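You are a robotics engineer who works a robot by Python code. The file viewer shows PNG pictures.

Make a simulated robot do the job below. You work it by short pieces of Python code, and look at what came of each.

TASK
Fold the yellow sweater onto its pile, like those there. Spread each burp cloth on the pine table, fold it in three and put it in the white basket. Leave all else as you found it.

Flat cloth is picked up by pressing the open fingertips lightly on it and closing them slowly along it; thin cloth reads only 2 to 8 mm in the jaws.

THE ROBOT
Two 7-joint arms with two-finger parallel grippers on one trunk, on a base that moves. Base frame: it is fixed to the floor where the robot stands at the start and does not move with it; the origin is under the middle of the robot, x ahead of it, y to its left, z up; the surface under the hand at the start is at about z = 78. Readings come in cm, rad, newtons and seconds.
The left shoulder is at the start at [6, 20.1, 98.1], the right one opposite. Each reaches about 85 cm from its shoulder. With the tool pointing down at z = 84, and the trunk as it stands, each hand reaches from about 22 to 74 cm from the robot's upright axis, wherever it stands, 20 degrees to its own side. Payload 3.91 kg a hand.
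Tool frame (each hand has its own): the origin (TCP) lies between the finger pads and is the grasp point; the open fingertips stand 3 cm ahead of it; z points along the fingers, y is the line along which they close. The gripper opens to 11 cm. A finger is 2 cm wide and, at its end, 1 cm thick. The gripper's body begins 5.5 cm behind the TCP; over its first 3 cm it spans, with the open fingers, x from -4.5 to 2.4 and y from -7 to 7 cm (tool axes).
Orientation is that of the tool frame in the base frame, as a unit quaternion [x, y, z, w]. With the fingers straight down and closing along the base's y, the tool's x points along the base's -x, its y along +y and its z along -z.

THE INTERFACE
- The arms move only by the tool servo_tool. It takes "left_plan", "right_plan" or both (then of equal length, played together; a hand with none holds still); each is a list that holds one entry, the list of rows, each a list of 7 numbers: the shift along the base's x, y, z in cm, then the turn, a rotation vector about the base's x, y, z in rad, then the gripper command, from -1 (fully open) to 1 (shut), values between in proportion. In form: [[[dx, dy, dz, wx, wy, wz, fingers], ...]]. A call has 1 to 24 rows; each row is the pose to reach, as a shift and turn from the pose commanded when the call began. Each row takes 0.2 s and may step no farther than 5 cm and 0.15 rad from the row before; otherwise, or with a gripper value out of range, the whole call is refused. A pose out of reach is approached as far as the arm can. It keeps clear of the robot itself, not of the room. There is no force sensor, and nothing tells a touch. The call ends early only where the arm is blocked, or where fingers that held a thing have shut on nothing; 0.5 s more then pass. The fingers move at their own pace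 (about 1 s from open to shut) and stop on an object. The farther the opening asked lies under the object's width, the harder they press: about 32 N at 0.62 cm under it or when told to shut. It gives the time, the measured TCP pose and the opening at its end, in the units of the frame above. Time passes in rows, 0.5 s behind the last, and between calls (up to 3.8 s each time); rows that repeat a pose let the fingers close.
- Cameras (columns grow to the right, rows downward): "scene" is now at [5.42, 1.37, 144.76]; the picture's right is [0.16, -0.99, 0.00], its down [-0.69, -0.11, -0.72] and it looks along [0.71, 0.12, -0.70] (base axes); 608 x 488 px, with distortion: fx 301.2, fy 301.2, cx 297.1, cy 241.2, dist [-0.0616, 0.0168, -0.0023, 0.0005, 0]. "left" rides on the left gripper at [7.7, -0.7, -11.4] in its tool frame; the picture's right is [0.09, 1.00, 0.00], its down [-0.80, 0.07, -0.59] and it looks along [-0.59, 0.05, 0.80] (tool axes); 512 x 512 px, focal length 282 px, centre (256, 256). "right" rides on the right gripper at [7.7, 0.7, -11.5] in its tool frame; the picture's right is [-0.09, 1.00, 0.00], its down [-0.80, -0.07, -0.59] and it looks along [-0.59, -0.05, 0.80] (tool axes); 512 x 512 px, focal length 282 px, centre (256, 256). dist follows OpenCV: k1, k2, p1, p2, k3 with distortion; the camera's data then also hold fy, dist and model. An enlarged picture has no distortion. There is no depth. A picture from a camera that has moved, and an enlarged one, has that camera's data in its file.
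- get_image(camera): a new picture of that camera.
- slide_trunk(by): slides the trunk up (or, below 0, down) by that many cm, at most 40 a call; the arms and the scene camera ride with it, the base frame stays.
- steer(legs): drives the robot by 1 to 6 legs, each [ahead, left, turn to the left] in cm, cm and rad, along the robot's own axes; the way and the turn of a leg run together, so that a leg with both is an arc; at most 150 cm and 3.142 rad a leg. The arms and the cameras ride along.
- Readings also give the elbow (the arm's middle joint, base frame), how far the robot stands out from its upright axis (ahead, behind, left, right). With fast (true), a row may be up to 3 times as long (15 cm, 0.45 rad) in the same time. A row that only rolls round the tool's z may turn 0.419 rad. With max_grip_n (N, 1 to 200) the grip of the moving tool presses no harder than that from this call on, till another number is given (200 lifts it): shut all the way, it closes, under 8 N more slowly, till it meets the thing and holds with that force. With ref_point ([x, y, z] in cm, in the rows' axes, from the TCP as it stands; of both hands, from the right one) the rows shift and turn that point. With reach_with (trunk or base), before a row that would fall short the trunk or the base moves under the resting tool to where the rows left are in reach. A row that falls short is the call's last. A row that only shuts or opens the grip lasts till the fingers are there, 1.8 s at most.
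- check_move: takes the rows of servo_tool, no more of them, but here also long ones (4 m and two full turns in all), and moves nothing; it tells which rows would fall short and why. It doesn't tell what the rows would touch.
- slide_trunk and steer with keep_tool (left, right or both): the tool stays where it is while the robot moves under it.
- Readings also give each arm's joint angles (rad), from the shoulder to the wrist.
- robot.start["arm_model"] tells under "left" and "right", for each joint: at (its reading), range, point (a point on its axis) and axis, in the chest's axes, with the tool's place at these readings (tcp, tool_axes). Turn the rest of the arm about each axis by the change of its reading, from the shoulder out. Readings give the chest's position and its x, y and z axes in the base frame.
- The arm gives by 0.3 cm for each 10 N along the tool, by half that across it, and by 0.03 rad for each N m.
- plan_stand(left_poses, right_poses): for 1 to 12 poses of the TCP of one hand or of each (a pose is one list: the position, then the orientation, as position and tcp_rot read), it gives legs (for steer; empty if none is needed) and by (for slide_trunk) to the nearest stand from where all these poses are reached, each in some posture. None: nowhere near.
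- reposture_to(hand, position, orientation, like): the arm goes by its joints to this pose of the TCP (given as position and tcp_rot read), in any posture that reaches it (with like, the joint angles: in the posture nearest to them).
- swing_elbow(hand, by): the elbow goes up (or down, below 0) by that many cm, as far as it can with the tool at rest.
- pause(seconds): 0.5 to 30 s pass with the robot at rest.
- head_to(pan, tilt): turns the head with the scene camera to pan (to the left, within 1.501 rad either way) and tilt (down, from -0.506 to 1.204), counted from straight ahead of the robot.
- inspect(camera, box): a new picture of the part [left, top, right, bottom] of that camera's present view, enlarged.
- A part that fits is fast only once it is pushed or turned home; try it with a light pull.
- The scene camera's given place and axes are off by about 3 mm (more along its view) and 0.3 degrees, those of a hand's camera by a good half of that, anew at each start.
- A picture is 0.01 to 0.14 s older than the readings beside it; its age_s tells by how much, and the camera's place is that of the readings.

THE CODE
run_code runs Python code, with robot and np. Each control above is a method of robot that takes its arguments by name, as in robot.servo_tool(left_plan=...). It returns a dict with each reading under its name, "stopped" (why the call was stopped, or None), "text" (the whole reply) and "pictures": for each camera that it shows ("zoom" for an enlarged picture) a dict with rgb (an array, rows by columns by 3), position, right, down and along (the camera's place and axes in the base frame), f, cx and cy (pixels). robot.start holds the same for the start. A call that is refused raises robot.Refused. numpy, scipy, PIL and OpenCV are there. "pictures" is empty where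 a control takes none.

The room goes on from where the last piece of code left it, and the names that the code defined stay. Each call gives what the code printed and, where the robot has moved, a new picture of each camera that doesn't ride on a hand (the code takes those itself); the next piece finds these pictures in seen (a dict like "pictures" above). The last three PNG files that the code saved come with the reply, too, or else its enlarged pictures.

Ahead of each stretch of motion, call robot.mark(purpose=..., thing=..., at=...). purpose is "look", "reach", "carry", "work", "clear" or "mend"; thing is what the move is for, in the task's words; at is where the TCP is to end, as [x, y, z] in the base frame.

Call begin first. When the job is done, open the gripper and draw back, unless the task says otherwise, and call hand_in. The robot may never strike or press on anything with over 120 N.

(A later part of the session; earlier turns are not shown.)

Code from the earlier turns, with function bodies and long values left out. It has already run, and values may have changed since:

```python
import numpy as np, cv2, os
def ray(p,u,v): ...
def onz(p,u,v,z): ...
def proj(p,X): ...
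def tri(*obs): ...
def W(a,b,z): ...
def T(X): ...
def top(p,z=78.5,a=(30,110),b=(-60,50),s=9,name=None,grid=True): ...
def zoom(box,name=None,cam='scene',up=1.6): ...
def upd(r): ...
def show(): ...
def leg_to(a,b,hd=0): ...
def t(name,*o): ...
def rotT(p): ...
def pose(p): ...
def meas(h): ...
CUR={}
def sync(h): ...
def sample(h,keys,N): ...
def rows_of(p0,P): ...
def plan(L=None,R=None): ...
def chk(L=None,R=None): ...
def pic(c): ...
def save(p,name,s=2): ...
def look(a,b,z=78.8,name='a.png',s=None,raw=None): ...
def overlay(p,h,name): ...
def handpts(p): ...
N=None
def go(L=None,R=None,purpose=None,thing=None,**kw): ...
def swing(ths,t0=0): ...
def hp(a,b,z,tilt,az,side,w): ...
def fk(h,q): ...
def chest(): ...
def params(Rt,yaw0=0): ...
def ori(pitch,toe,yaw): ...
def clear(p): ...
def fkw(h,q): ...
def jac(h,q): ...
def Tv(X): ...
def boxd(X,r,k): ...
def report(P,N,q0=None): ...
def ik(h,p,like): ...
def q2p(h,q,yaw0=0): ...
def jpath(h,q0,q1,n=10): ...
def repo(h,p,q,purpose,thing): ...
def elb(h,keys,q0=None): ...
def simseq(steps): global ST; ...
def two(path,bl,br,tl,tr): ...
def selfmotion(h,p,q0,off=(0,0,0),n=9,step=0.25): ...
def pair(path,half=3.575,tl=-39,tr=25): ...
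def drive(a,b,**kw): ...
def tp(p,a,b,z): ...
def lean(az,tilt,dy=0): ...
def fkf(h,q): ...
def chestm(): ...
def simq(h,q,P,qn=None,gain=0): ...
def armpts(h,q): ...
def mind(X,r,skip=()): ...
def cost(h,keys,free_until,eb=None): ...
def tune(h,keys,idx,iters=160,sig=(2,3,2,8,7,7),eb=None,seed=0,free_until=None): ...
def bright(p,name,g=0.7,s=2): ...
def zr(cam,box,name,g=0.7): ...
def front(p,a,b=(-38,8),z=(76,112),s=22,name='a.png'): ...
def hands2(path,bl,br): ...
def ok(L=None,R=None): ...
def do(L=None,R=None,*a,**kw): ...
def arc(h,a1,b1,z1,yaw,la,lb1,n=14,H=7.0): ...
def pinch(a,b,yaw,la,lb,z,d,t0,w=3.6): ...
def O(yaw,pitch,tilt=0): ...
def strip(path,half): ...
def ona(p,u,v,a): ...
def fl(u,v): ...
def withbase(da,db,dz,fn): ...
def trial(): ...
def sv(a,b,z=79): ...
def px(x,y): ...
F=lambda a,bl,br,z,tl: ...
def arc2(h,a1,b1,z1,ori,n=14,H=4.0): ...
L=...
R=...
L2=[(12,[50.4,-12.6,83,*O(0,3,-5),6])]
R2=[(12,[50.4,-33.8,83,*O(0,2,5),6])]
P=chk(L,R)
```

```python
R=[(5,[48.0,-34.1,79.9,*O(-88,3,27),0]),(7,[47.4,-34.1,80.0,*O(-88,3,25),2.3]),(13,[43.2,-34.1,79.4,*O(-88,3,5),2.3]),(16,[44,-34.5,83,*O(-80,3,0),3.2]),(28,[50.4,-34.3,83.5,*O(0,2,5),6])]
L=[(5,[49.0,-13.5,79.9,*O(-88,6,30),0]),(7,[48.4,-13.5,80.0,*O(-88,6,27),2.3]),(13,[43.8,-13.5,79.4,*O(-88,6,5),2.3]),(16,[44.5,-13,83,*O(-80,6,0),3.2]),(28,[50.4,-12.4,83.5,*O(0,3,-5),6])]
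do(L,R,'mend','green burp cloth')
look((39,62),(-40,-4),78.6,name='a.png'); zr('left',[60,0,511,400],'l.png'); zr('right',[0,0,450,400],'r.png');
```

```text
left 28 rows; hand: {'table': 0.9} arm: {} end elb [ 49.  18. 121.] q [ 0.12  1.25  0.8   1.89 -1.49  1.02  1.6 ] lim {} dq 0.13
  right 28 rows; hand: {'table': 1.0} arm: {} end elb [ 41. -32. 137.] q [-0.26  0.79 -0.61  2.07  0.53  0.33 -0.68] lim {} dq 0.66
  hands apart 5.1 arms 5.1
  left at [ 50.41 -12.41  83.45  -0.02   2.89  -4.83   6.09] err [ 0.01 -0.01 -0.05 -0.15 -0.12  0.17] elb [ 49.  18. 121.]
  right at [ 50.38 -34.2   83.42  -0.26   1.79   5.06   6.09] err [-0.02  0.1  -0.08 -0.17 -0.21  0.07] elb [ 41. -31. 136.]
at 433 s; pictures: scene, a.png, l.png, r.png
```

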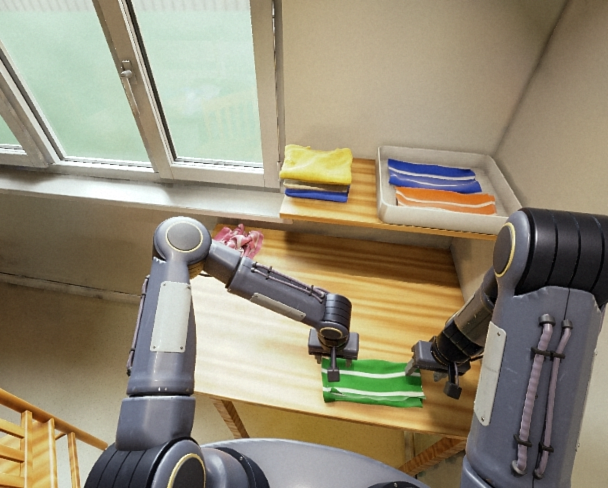

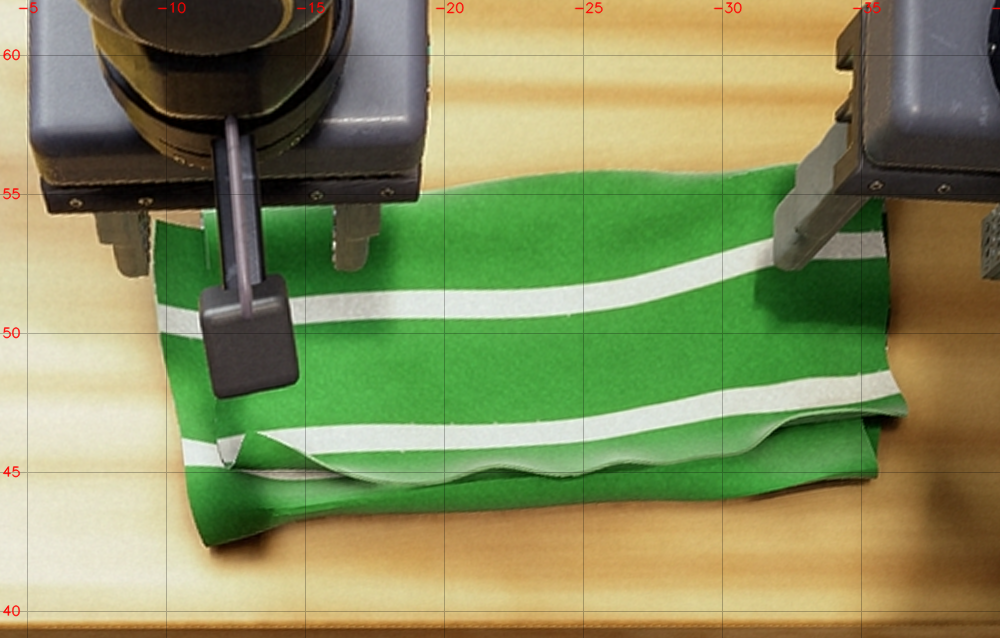

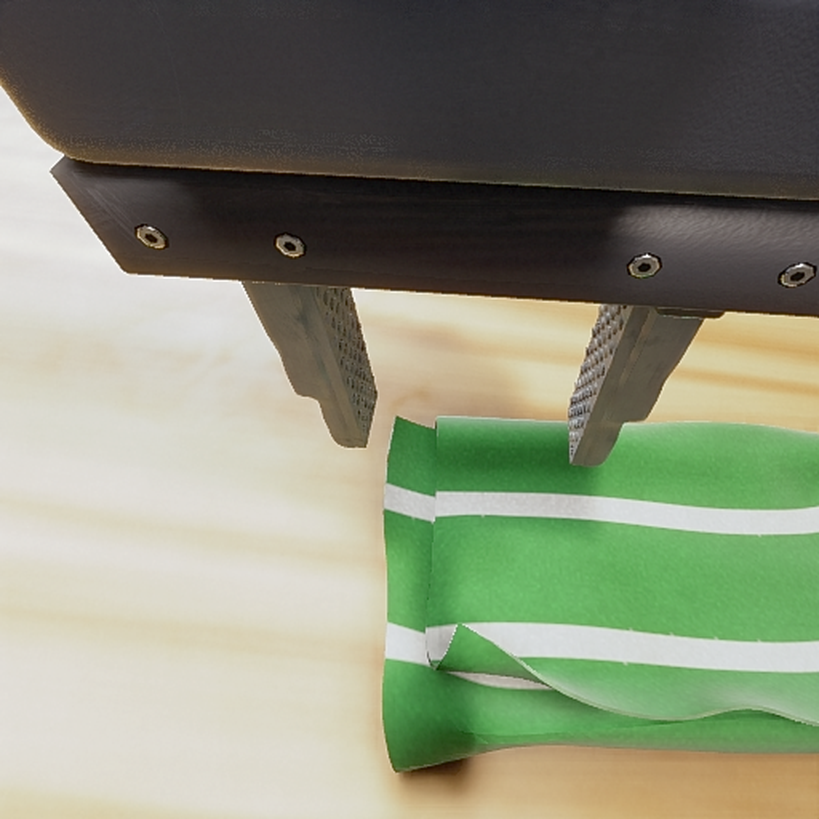

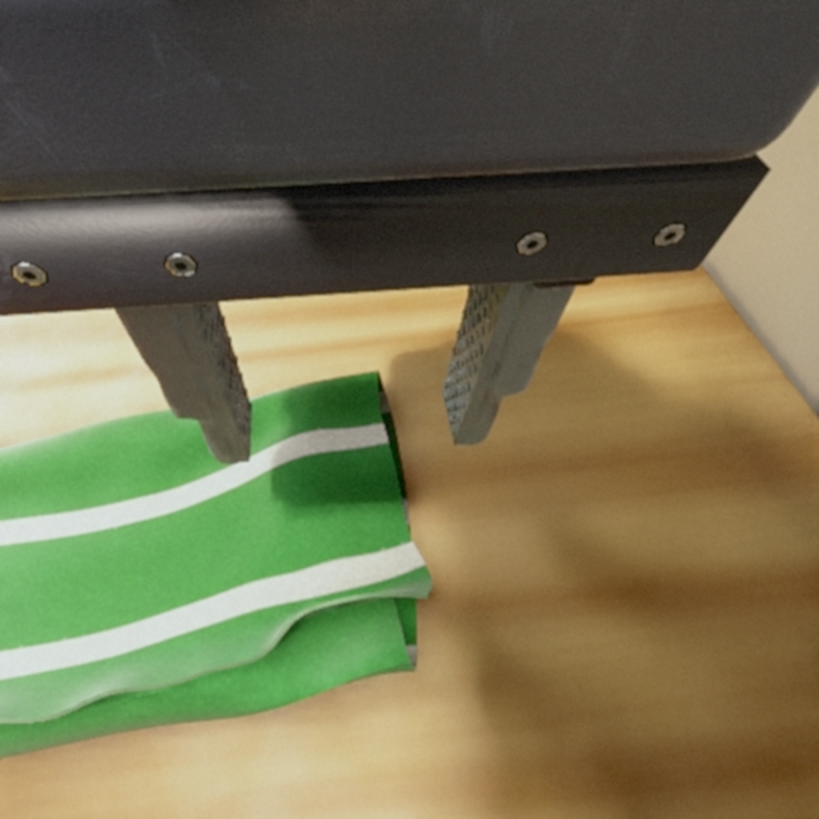

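```python
L=[(3,[48.7,-12.6,79.8,*O(4,2,-5.5),6.2]),(6,[48.7,-12.6,78.12])]; R=[(3,[50.1,-33.75,79.8,*O(3,2,5.5),5.5]),(6,[50.1,-33.75,78.1])]
do(L,R,'reach','green burp cloth')
zr('left',[130,110,390,310],'l.png'); zr('right',[130,110,390,310],'r.png');
```

```text
left 6 rows; hand: {'table': -0.3} arm: {} end elb [ 50.  16. 117.] q [ 0.12  1.36  0.71  1.89 -1.64  0.95  1.76] lim {} dq 0.06
  right 6 rows; hand: {'table': -0.3} arm: {} end elb [ 44. -34. 132.] q [-0.11  0.93 -0.47  2.04  0.69  0.21 -0.9 ] lim {} dq 0.05
  left at [ 48.73 -12.61  78.39   3.93   2.33  -4.99   6.05] err [ 0.03 -0.01  0.27 -0.17 -0.05  0.36] elb [ 50.  16. 118.]
  right at [ 50.03 -33.72  78.35   3.     1.8    5.44   5.49] err [-0.07  0.03  0.25  0.1   0.09 -0.15] elb [ 44. -34. 133.]
at 434 s; pictures: scene, l.png, r.png
```

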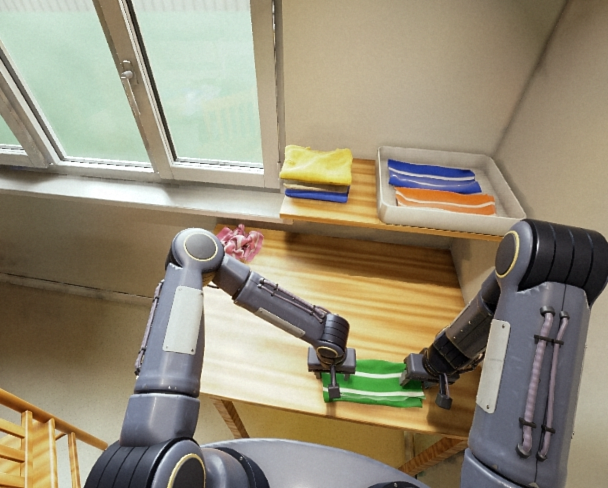

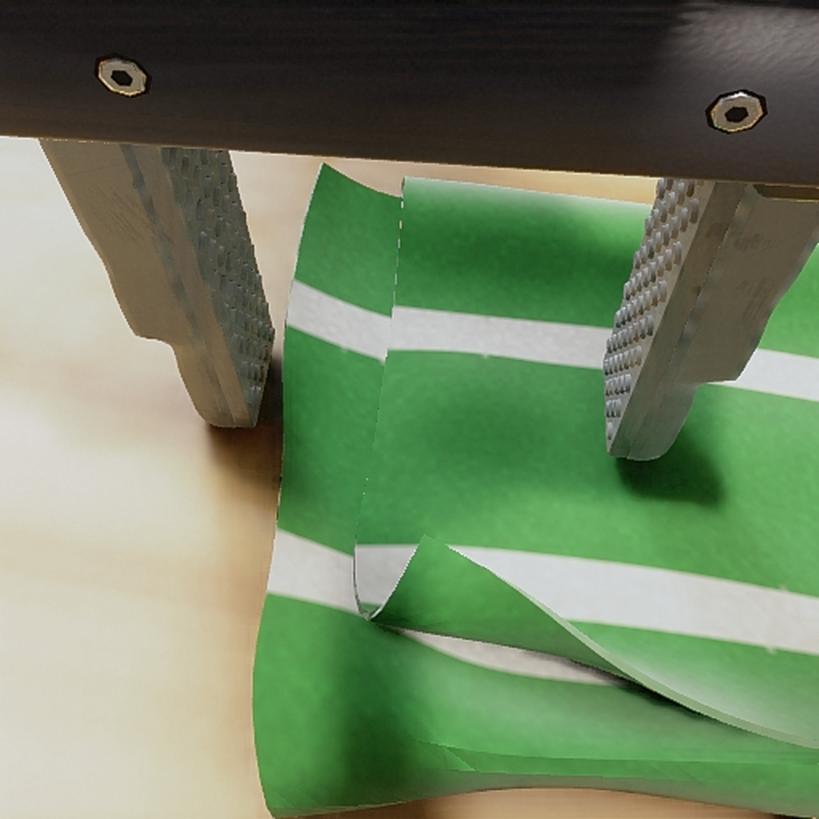

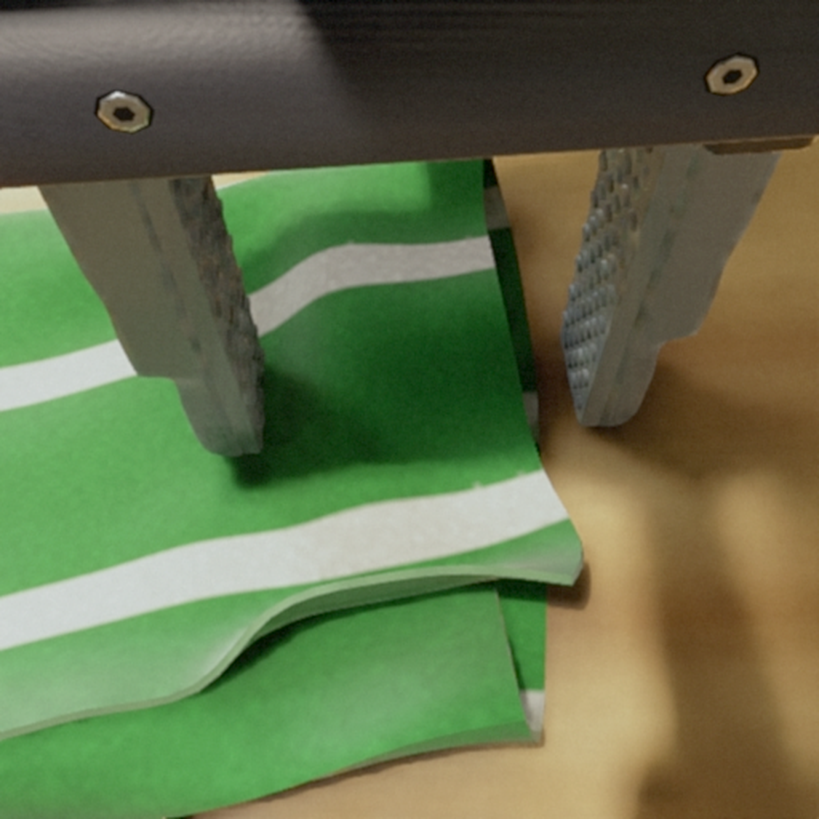

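```python
def scoop(h,s,a,bin_,yaw,pitch,gaps,t0=0,dt=1.6,drift=0.1,z=78.1,g0=None):
    """s=+1: outer finger on the +b side; inner face stays near bin_; tilt keeps the outer tip on the table"""
    K=[]; g0=g0 or gaps[0]; prev=CUR[h][6]
    for i,g in enumerate(gaps):
        ga=0.5*(g+prev) if i<len(gaps)-1 else g; prev=g
        th=min(np.degrees(np.arcsin(0.48/(ga+0.5))),11); off=s*(ga/2+drift*(g0-ga))
        K.append((t0+dt*(i+1),[a-off*np.sin(np.radians(yaw)),bin_+off*np.cos(np.radians(yaw)),z,*O(yaw,pitch,-s*th),g]))
    return K
L=scoop('left',1,48.9,-15.65,4,2,[6.05,5.3,4.6,3.9,3.2,3.2],g0=6.05); R=scoop('right',-1,49.95,-31.0,3,2,[5.5,4.9,4.3,3.7,3.0,3.0],g0=5.5)
for k_ in L: print(k_[0],np.round(k_[1],2))
do(L,R,'reach','green burp cloth')
zr('left',[130,110,390,310],'l.png'); zr('right',[130,110,390,310],'r.png'); look((39,62),(-40,-4),78.6,name='a.png')
```

```text
1.6 [ 48.69 -12.6   78.1    4.07   2.29  -4.     6.05]
3.2 [ 48.7  -12.78  78.1    4.08   2.31  -4.31   5.3 ]
4.800000000000001 [ 48.72 -13.07  78.1    4.09   2.35  -4.9    4.6 ]
6.4 [ 48.74 -13.35  78.1    4.1    2.4   -5.64   3.9 ]
8.0 [ 48.76 -13.63  78.1    4.12   2.47  -6.65   3.2 ]
9.600000000000001 [ 48.77 -13.77  78.1    4.13   2.52  -7.29   3.2 ]
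  left 10 rows; hand: {'table': -0.3} arm: {} end elb [ 50.  16. 117.] q [ 0.12  1.38  0.72  1.88 -1.66  0.93  1.77] lim {} dq 0.01
  right 10 rows; hand: {'table': -0.3} arm: {} end elb [ 44. -35. 132.] q [-0.07  0.92 -0.43  2.03  0.68  0.21 -0.9 ] lim {} dq 0.01
  hands apart 7.3 arms 7.3
  left at [ 48.77 -13.55  78.32   3.95   2.29  -6.37   3.15] err [ 0.    0.22  0.22 -0.18 -0.23  0.92] elb [ 50.  16. 117.]
  right at [ 49.99 -33.13  78.29   2.89   1.53   6.97   2.94] err [-0.05 -0.38  0.19  0.03 -0.06 -1.  ] elb [ 44. -35. 132.]
at 437 s; pictures: scene, l.png, r.png, a.png
```

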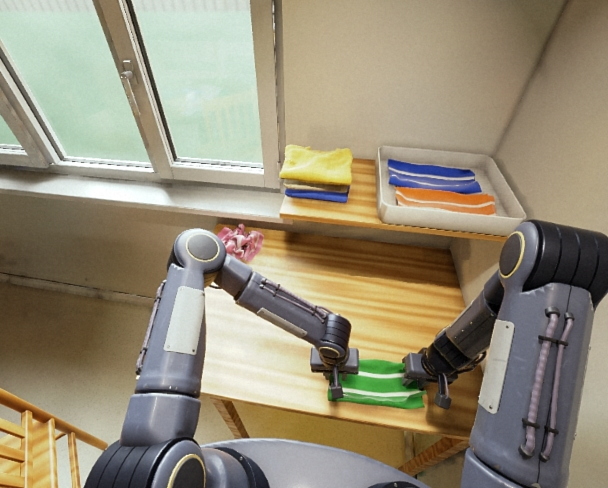

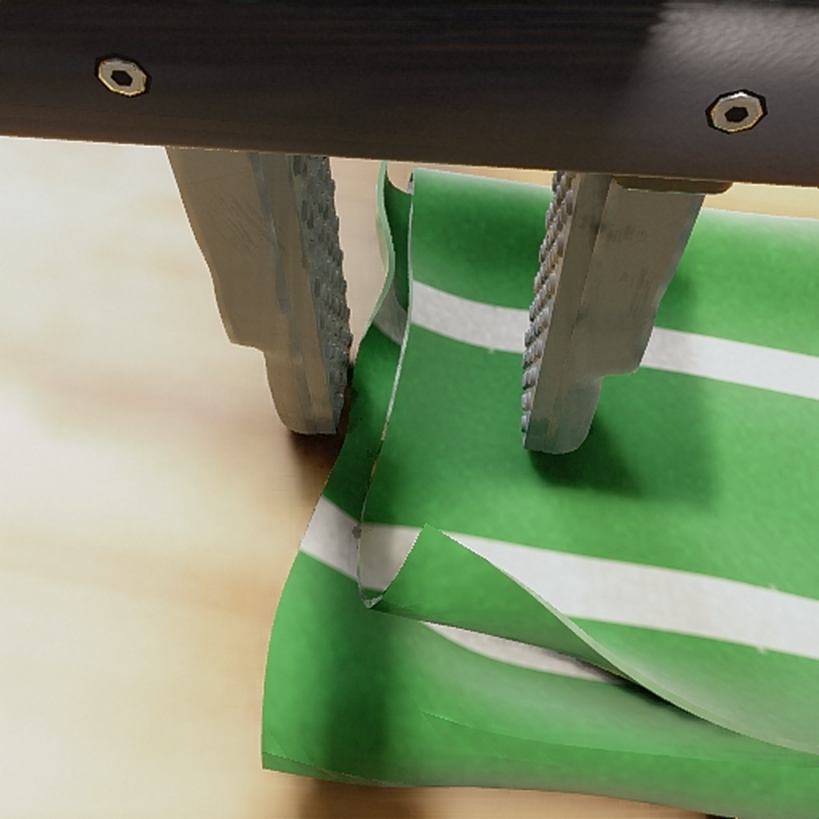

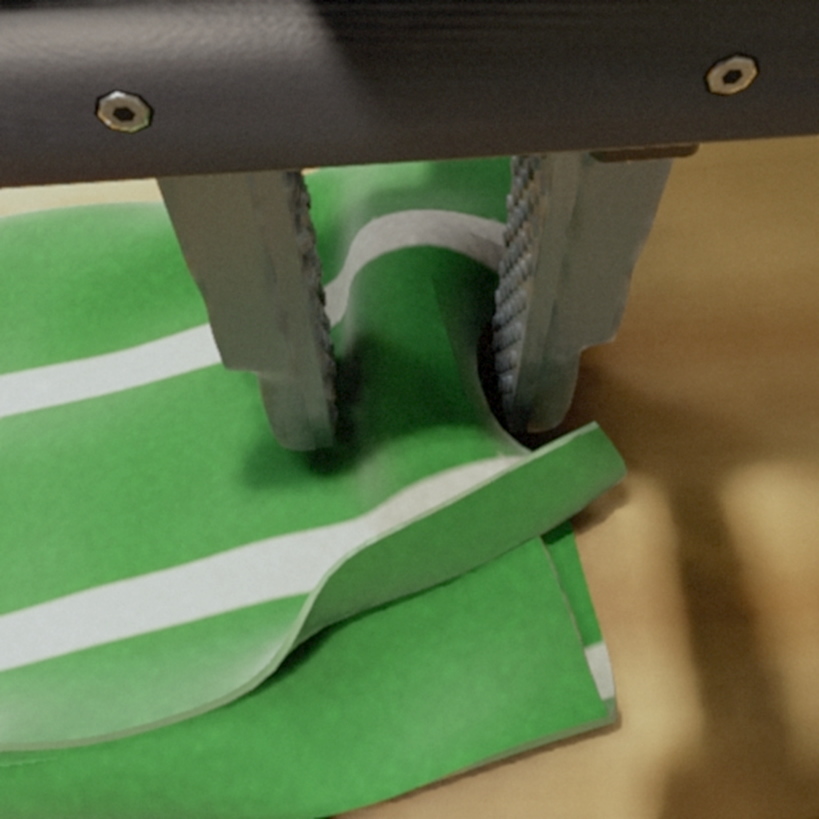

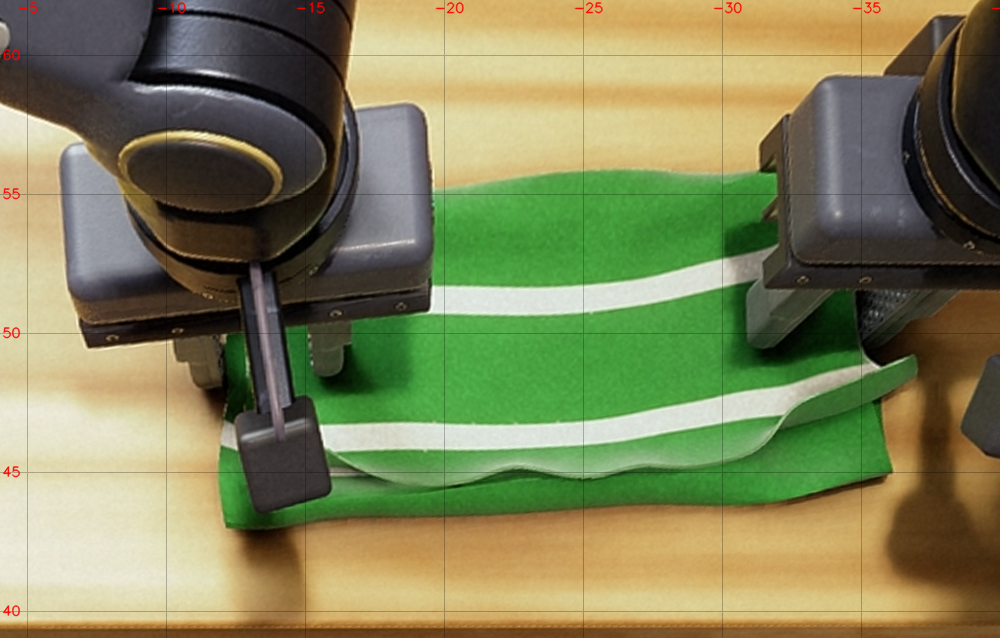

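```python
L=[(2,[48.78,-14.0,78.1,*O(4,2,-8),2.3]),(4,[48.8,-14.4,78.12,*O(4,2,-9),1.3]),(6,[48.83,-14.8,78.15,*O(4,2,-9),0]),(9,[48.85,-15.0,78.2,N,N,N,0]),(13,[48.9,-15.1,81.5,*O(4,4,-9),0])]
R=[(2,[50.03,-32.5,78.1,*O(3,2,8.5),2.2]),(4,[50.0,-32.1,78.12,*O(3,2,9.5),1.3]),(6,[49.98,-31.7,78.15,*O(3,2,9.5),0]),(9,[49.97,-31.5,78.2,N,N,N,0]),(13,[50,-31.5,81.5,*O(3,4,9),0])]
do(L,R,'reach','green burp cloth')
zr('left',[130,110,390,310],'l.png'); zr('right',[130,110,390,310],'r.png'); look((39,62),(-40,-4),79.5,name='a.png')
```

```text
left 13 rows; hand: {'table': -0.3} arm: {} end elb [ 50.  16. 119.] q [ 0.1   1.32  0.77  1.91 -1.63  0.95  1.81] lim {} dq 0.02
  right 13 rows; hand: {'table': -0.3} arm: {} end elb [ 42. -35. 135.] q [-0.14  0.82 -0.45  2.1   0.68  0.23 -0.87] lim {} dq 0.03
  hands apart 5.2 arms 5.2
  left at [ 48.94 -15.06  81.52   4.1    4.5   -8.46   0.32] err [ 0.04  0.04  0.02 -0.21 -0.13  0.22] elb [ 50.  16. 120.]
  right at [ 49.93 -31.48  81.43   2.93   3.32   9.42   0.53] err [-0.07  0.02 -0.07  0.24 -0.22  0.24] elb [ 42. -35. 135.]
at 440 s; pictures: scene, l.png, r.png, a.png
```

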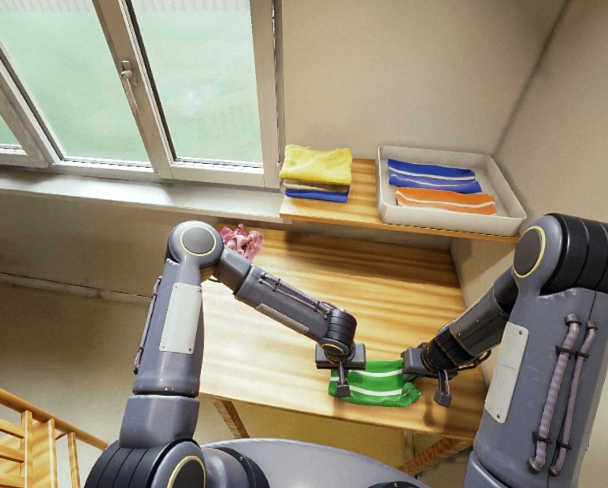

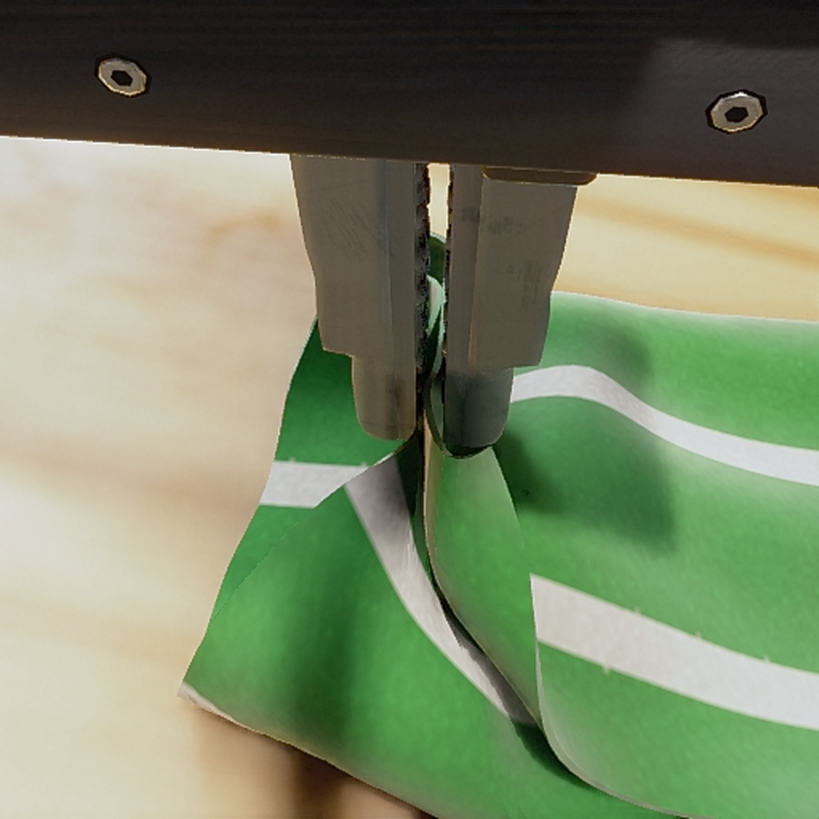

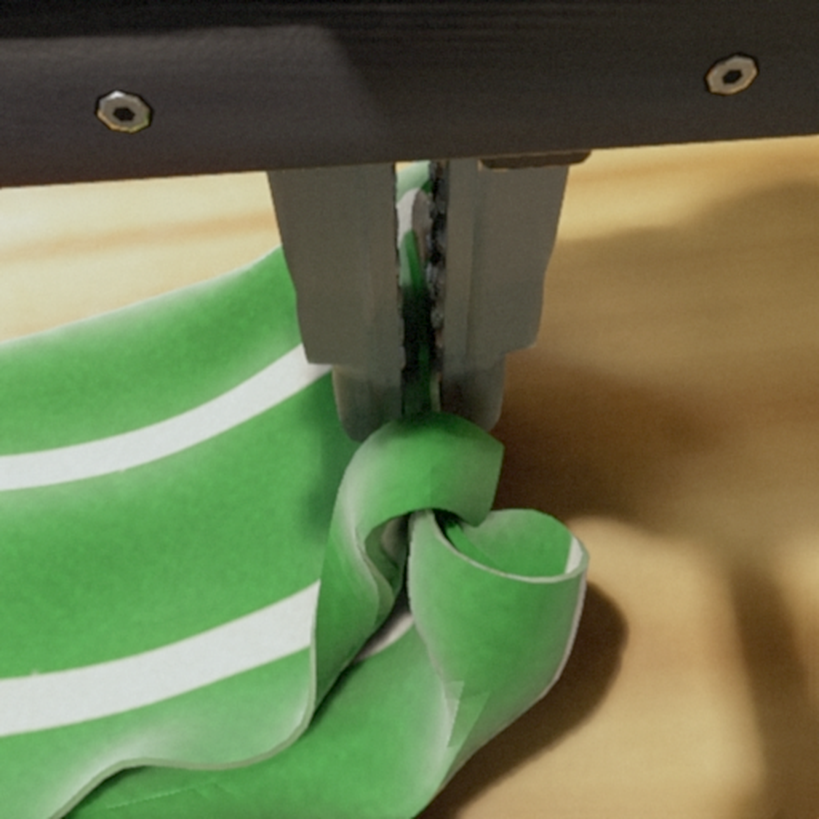

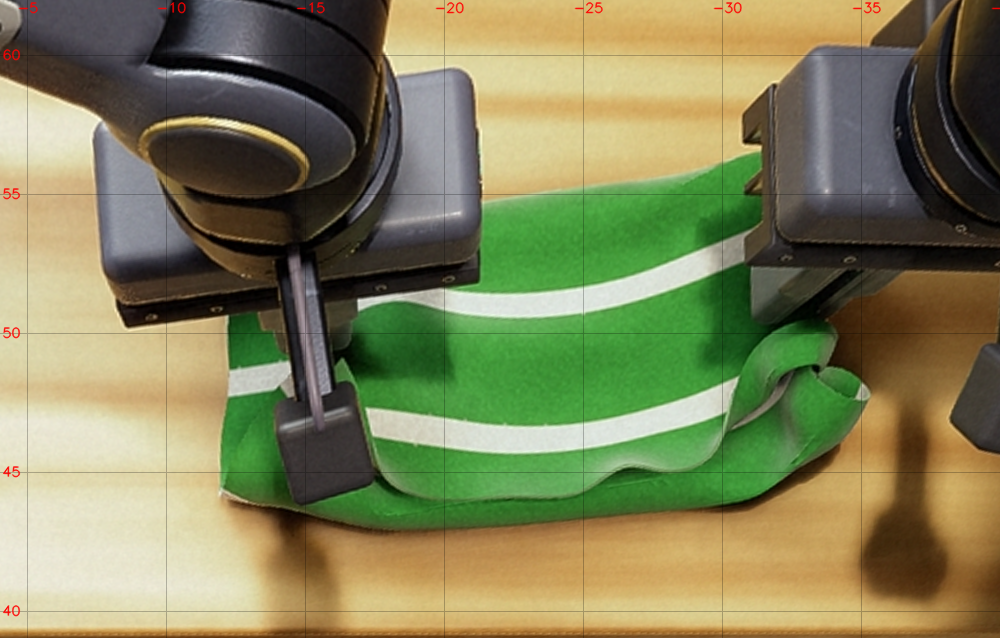

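```python
C1=strip([(4,52,-24,87,2,(6,5),(9,9)),(10,60,-28,103,0,(16,12),(12,7)),(17,67,-31,126,0,(28,24),(17,2))],8.3)
C2=strip([(6,88,-34.6,125,0,(34,28),(18,0)),(10,93.5,-34.6,120,0,(34,28),(18,0))],8.4)
C3=strip([(6,94.4,-34.6,114.1,0,(33,28),(16,0))],8.5)
IGN={'shelf'}; simseq([('go',*C1),('base',11.1,-2.2,0),('go',*C2),('go',*C3)]); IGN=set()
do(*C1,'carry','green burp cloth')
pl=zr('left',[60,40,460,440],'l.png'); pr=zr('right',[60,40,460,440],'r.png'); ps=zoom([370,160,530,280],'a.png')
```

```text
left 17 rows; hand: {} arm: {} end elb [ 43.   9. 134.] q [-0.32  0.92  1.12  0.95 -1.27  1.48  1.13] lim {} dq 0.11
  right 17 rows; hand: {} arm: {} end elb [ 28. -31. 144.] q [-0.79  0.45 -1.17  1.17  0.24  1.28 -0.31] lim {} dq 0.1
  hands apart 5.1 arms 5.1
   -> ok
base (11.1, -2.2, 0)
  left 10 rows; hand: {} arm: {} end elb [ 57.  -4. 127.] q [-0.51  1.28  1.03  0.21 -1.39  1.31  0.7 ] lim {} dq 0.1
  right 10 rows; hand: {'wallR': 2.8} arm: {} end elb [ 53. -33. 135.] q [-0.27  0.87 -0.96  0.61  0.51  1.29 -0.33] lim {} dq 0.08
  hands apart 5.1 arms 5.1
   -> ok
  left 6 rows; hand: {'shelf': 1.8, 'bskF': 3.3, 'bskL': 0.8} arm: {} end elb [ 58.  -2. 125.] q [-0.42  1.32  1.01  0.38 -1.41  1.24  0.78] lim {} dq 0.04
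  right 6 rows; hand: {'shelf': 2.1, 'wallR': 2.7, 'bskR': 3.1} arm: {} end elb [ 54. -33. 134.] q [-0.28  0.9  -0.94  0.77  0.53  1.13 -0.38] lim {} dq 0.03
  hands apart 5.0 arms 5.0
   -> ok
  left 17 rows; hand: {} arm: {} end elb [ 43.   9. 134.] q [-0.32  0.92  1.12  0.95 -1.27  1.48  1.13] lim {} dq 0.11
  right 17 rows; hand: {} arm: {} end elb [ 28. -31. 144.] q [-0.79  0.45 -1.17  1.17  0.24  1.28 -0.31] lim {} dq 0.1
  hands apart 5.1 arms 5.1
  left at [ 67.06 -22.73 125.98   4.27  28.33 -15.55   0.32] err [ 0.06 -0.03 -0.02 -0.   -0.06  0.06] elb [ 43.   9. 134.]
  right at [ 67.01 -39.29 125.96  -0.37  24.13   2.12   0.53] err [ 0.01  0.01 -0.04  0.05  0.12  0.24] elb [ 27. -31. 144.]
at 447 s; pictures: scene, l.png, r.png, a.png
```

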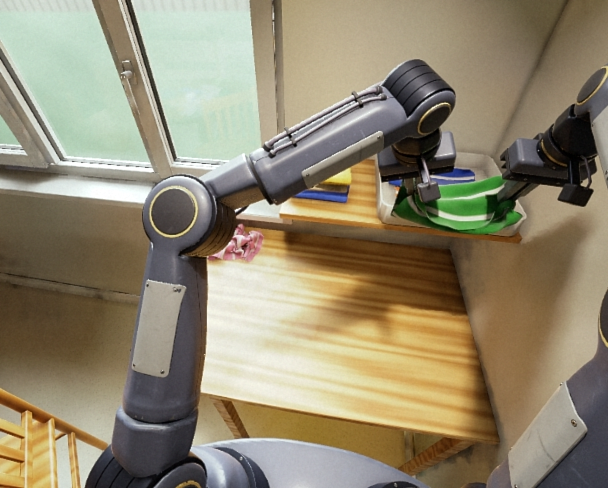

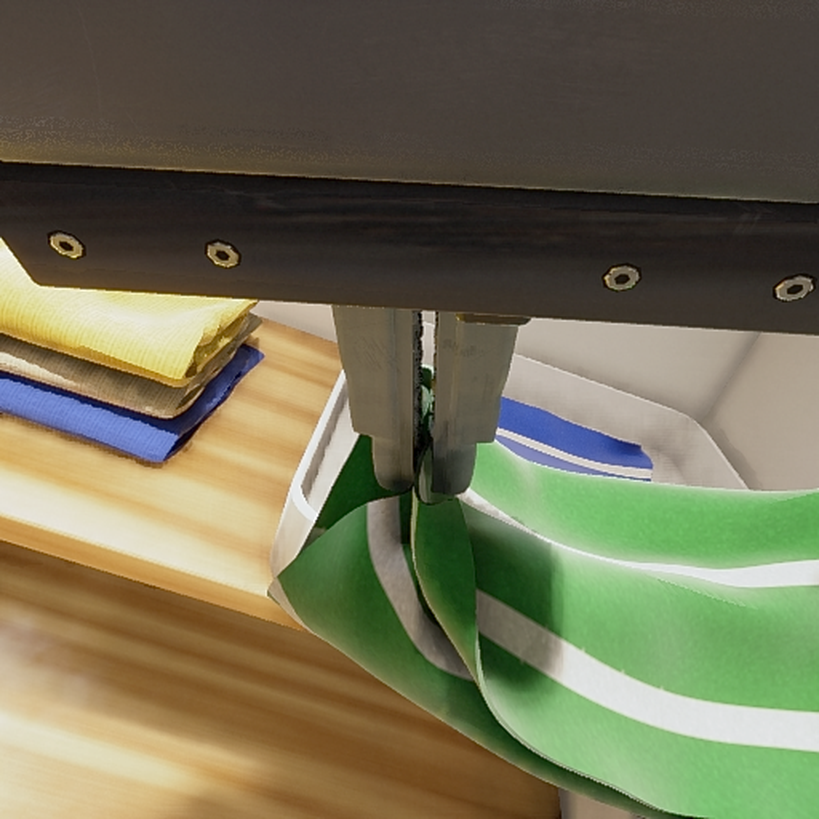

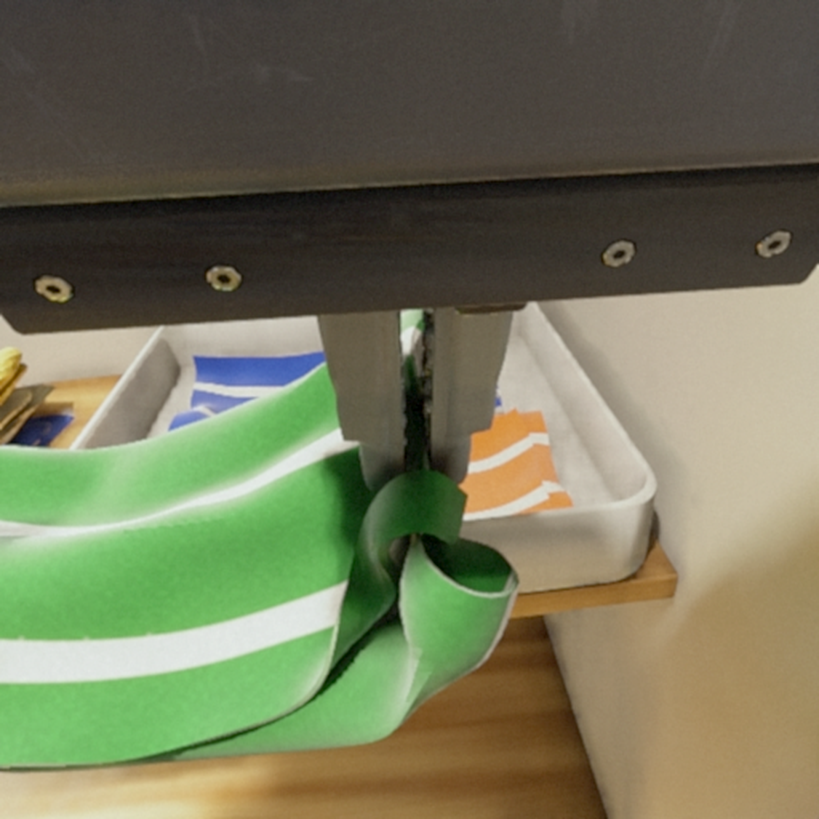

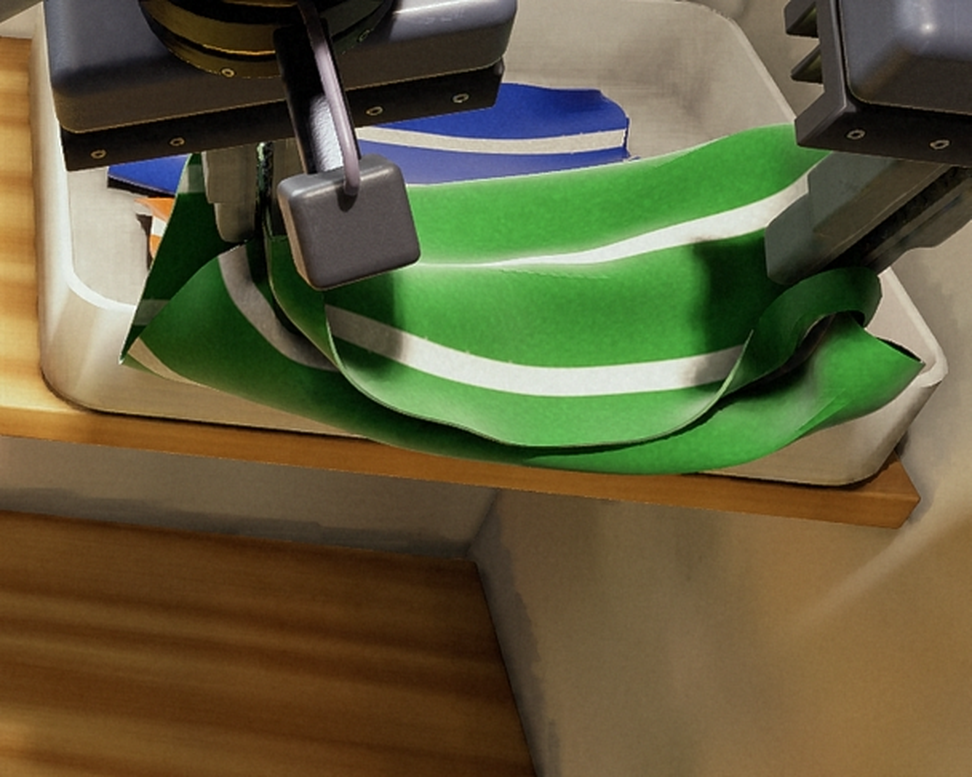

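```python
_hp0=handpts
def handpts(p):
    X,r=_hp0(p); E=np.array([[x,y,-5.5] for x in(-2.6,2.6) for y in(-5.5,-4,-2.5,0,2.5,4,5.5)],float)
    return np.r_[X,np.array(p[:3])+rotT(p).apply(E-[0,0,3])],np.r_[r,np.zeros(len(E))]
robot.mark(purpose='carry',thing='green burp cloth',at=[round(float(v),1) for v in W(77,-24.2,128.5)])
drive(22.4,-12.5)
C2=strip([(6,87.5,-34.6,124.5,0,(36,28),(19,0)),(10,93.3,-34.6,120,0,(37,29),(19,0))],8.4)
do(*C2,'carry','green burp cloth')
C3=strip([(6,94.2,-34.6,114.2,0,(33,28),(12,0))],8.5); chk(*C3)
pl=zr('left',[60,40,460,440],'l.png'); pr=zr('right',[60,40,460,440],'r.png'); zoom([350,130,520,270],'a.png')
```

```text
left T [ 77.12 -24.46 128.46] w 0.32 elbow [ 54.33   6.87 134.2 ] q [-0.318, 0.923, 1.126, 0.955, -1.272, 1.482, 1.136]
right T [ 77.22 -41.88 128.65] w 0.53 elbow [ 38.81 -33.27 144.4 ] q [-0.796, 0.44, -1.166, 1.175, 0.23, 1.278, -0.305]
robot [ 22.61 -12.45] -0.004 out [57.0, 29.0, 29.0, 36.0] trunk [-56.6, 2.4] stopped None t 449.0
  left 10 rows; hand: {} arm: {} end elb [ 58.   1. 128.] q [-0.39  1.2   1.03  0.51 -1.43  1.23  0.89] lim {} dq 0.06
  right 10 rows; hand: {'wallR': 2.8} arm: {} end elb [ 53. -33. 136.] q [-0.31  0.83 -0.96  0.7   0.5   1.23 -0.34] lim {} dq 0.06
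  hands apart 5.1 arms 5.1
  left at [ 93.23 -26.18 120.07   6.45  37.72 -16.29   0.32] err [-0.07  0.02  0.07  0.04  0.11 -0.04] elb [ 58.   1. 128.]
  right at [ 93.15 -42.97 120.04   0.16  29.17   0.12   0.53] err [-0.15  0.03  0.04  0.16  0.17  0.12] elb [ 52. -33. 137.]
  left 6 rows; hand: {'shelf': 2.0, 'bskF': 3.4, 'bskL': 1.1} arm: {} end elb [ 58.  -3. 125.] q [-0.45  1.32  0.98  0.35 -1.43  1.28  0.76] lim {} dq 0.03
  right 6 rows; hand: {'shelf': 2.2, 'wallR': 2.7, 'bskR': 3.2} arm: {} end elb [ 54. -33. 135.] q [-0.29  0.87 -0.9   0.8   0.49  1.11 -0.37] lim {} dq 0.03
  hands apart 4.4 arms 4.4
every row is in reach
at 454 s; pictures: scene, l.png, r.png, a.png
```

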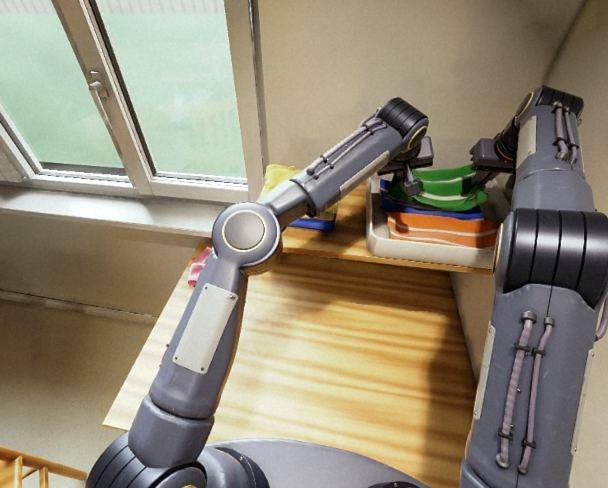

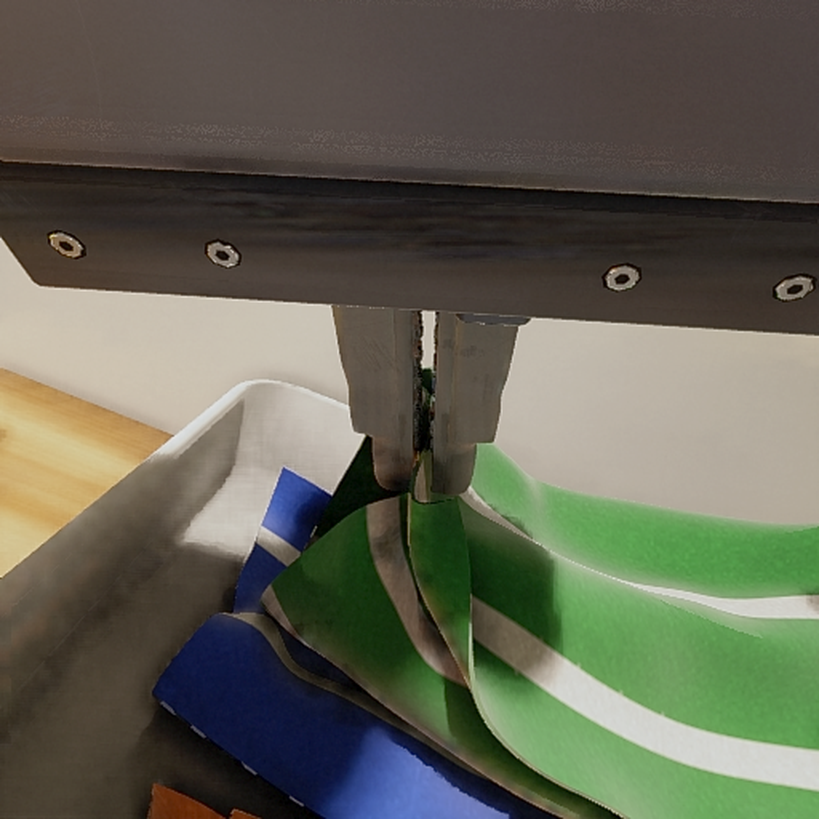

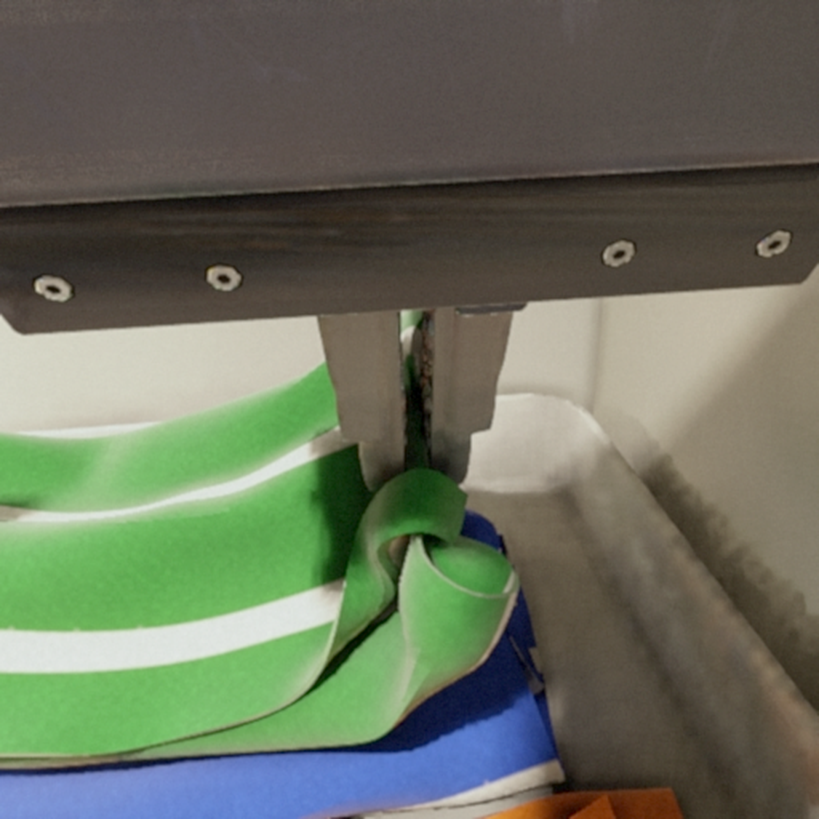

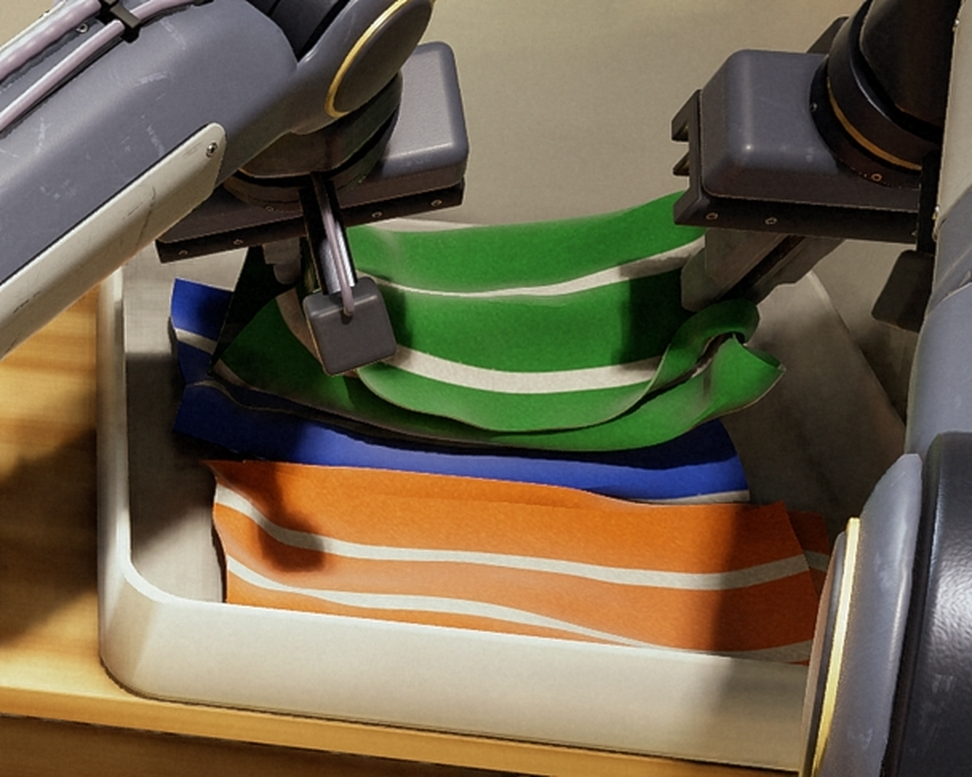

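```python
C3=strip([(3,93.4,-34.5,117.2,0,(35,28),(15,0)),(7,94.6,-34.5,114.3,0,(34,28),(12,0))],8.6)
do(*C3,'carry','green burp cloth')
pl=zr('left',[60,40,460,440],'l.png'); pr=zr('right',[60,40,460,440],'r.png'); zoom([350,130,520,270],'a.png')
```

```text
left 7 rows; hand: {'shelf': 2.0, 'bskF': 3.4, 'bskL': 1.2} arm: {} end elb [ 58.  -3. 125.] q [-0.44  1.32  0.97  0.36 -1.43  1.27  0.76] lim {} dq 0.04
  right 7 rows; hand: {'shelf': 2.3, 'wallR': 2.7, 'bskR': 3.3} arm: {} end elb [ 54. -33. 135.] q [-0.28  0.89 -0.9   0.77  0.49  1.12 -0.36] lim {} dq 0.02
  hands apart 4.6 arms 4.6
  left at [ 94.5  -25.89 114.38   4.01  34.61 -10.5    0.32] err [-0.1   0.01  0.08  0.33  0.38  0.05] elb [ 58.  -2. 125.]
  right at [ 94.5  -43.07 114.35   0.11  27.97   0.16   0.53] err [-0.1   0.03  0.05  0.11 -0.03  0.16] elb [ 54. -33. 135.]
at 456 s; pictures: scene, l.png, r.png, a.png
```

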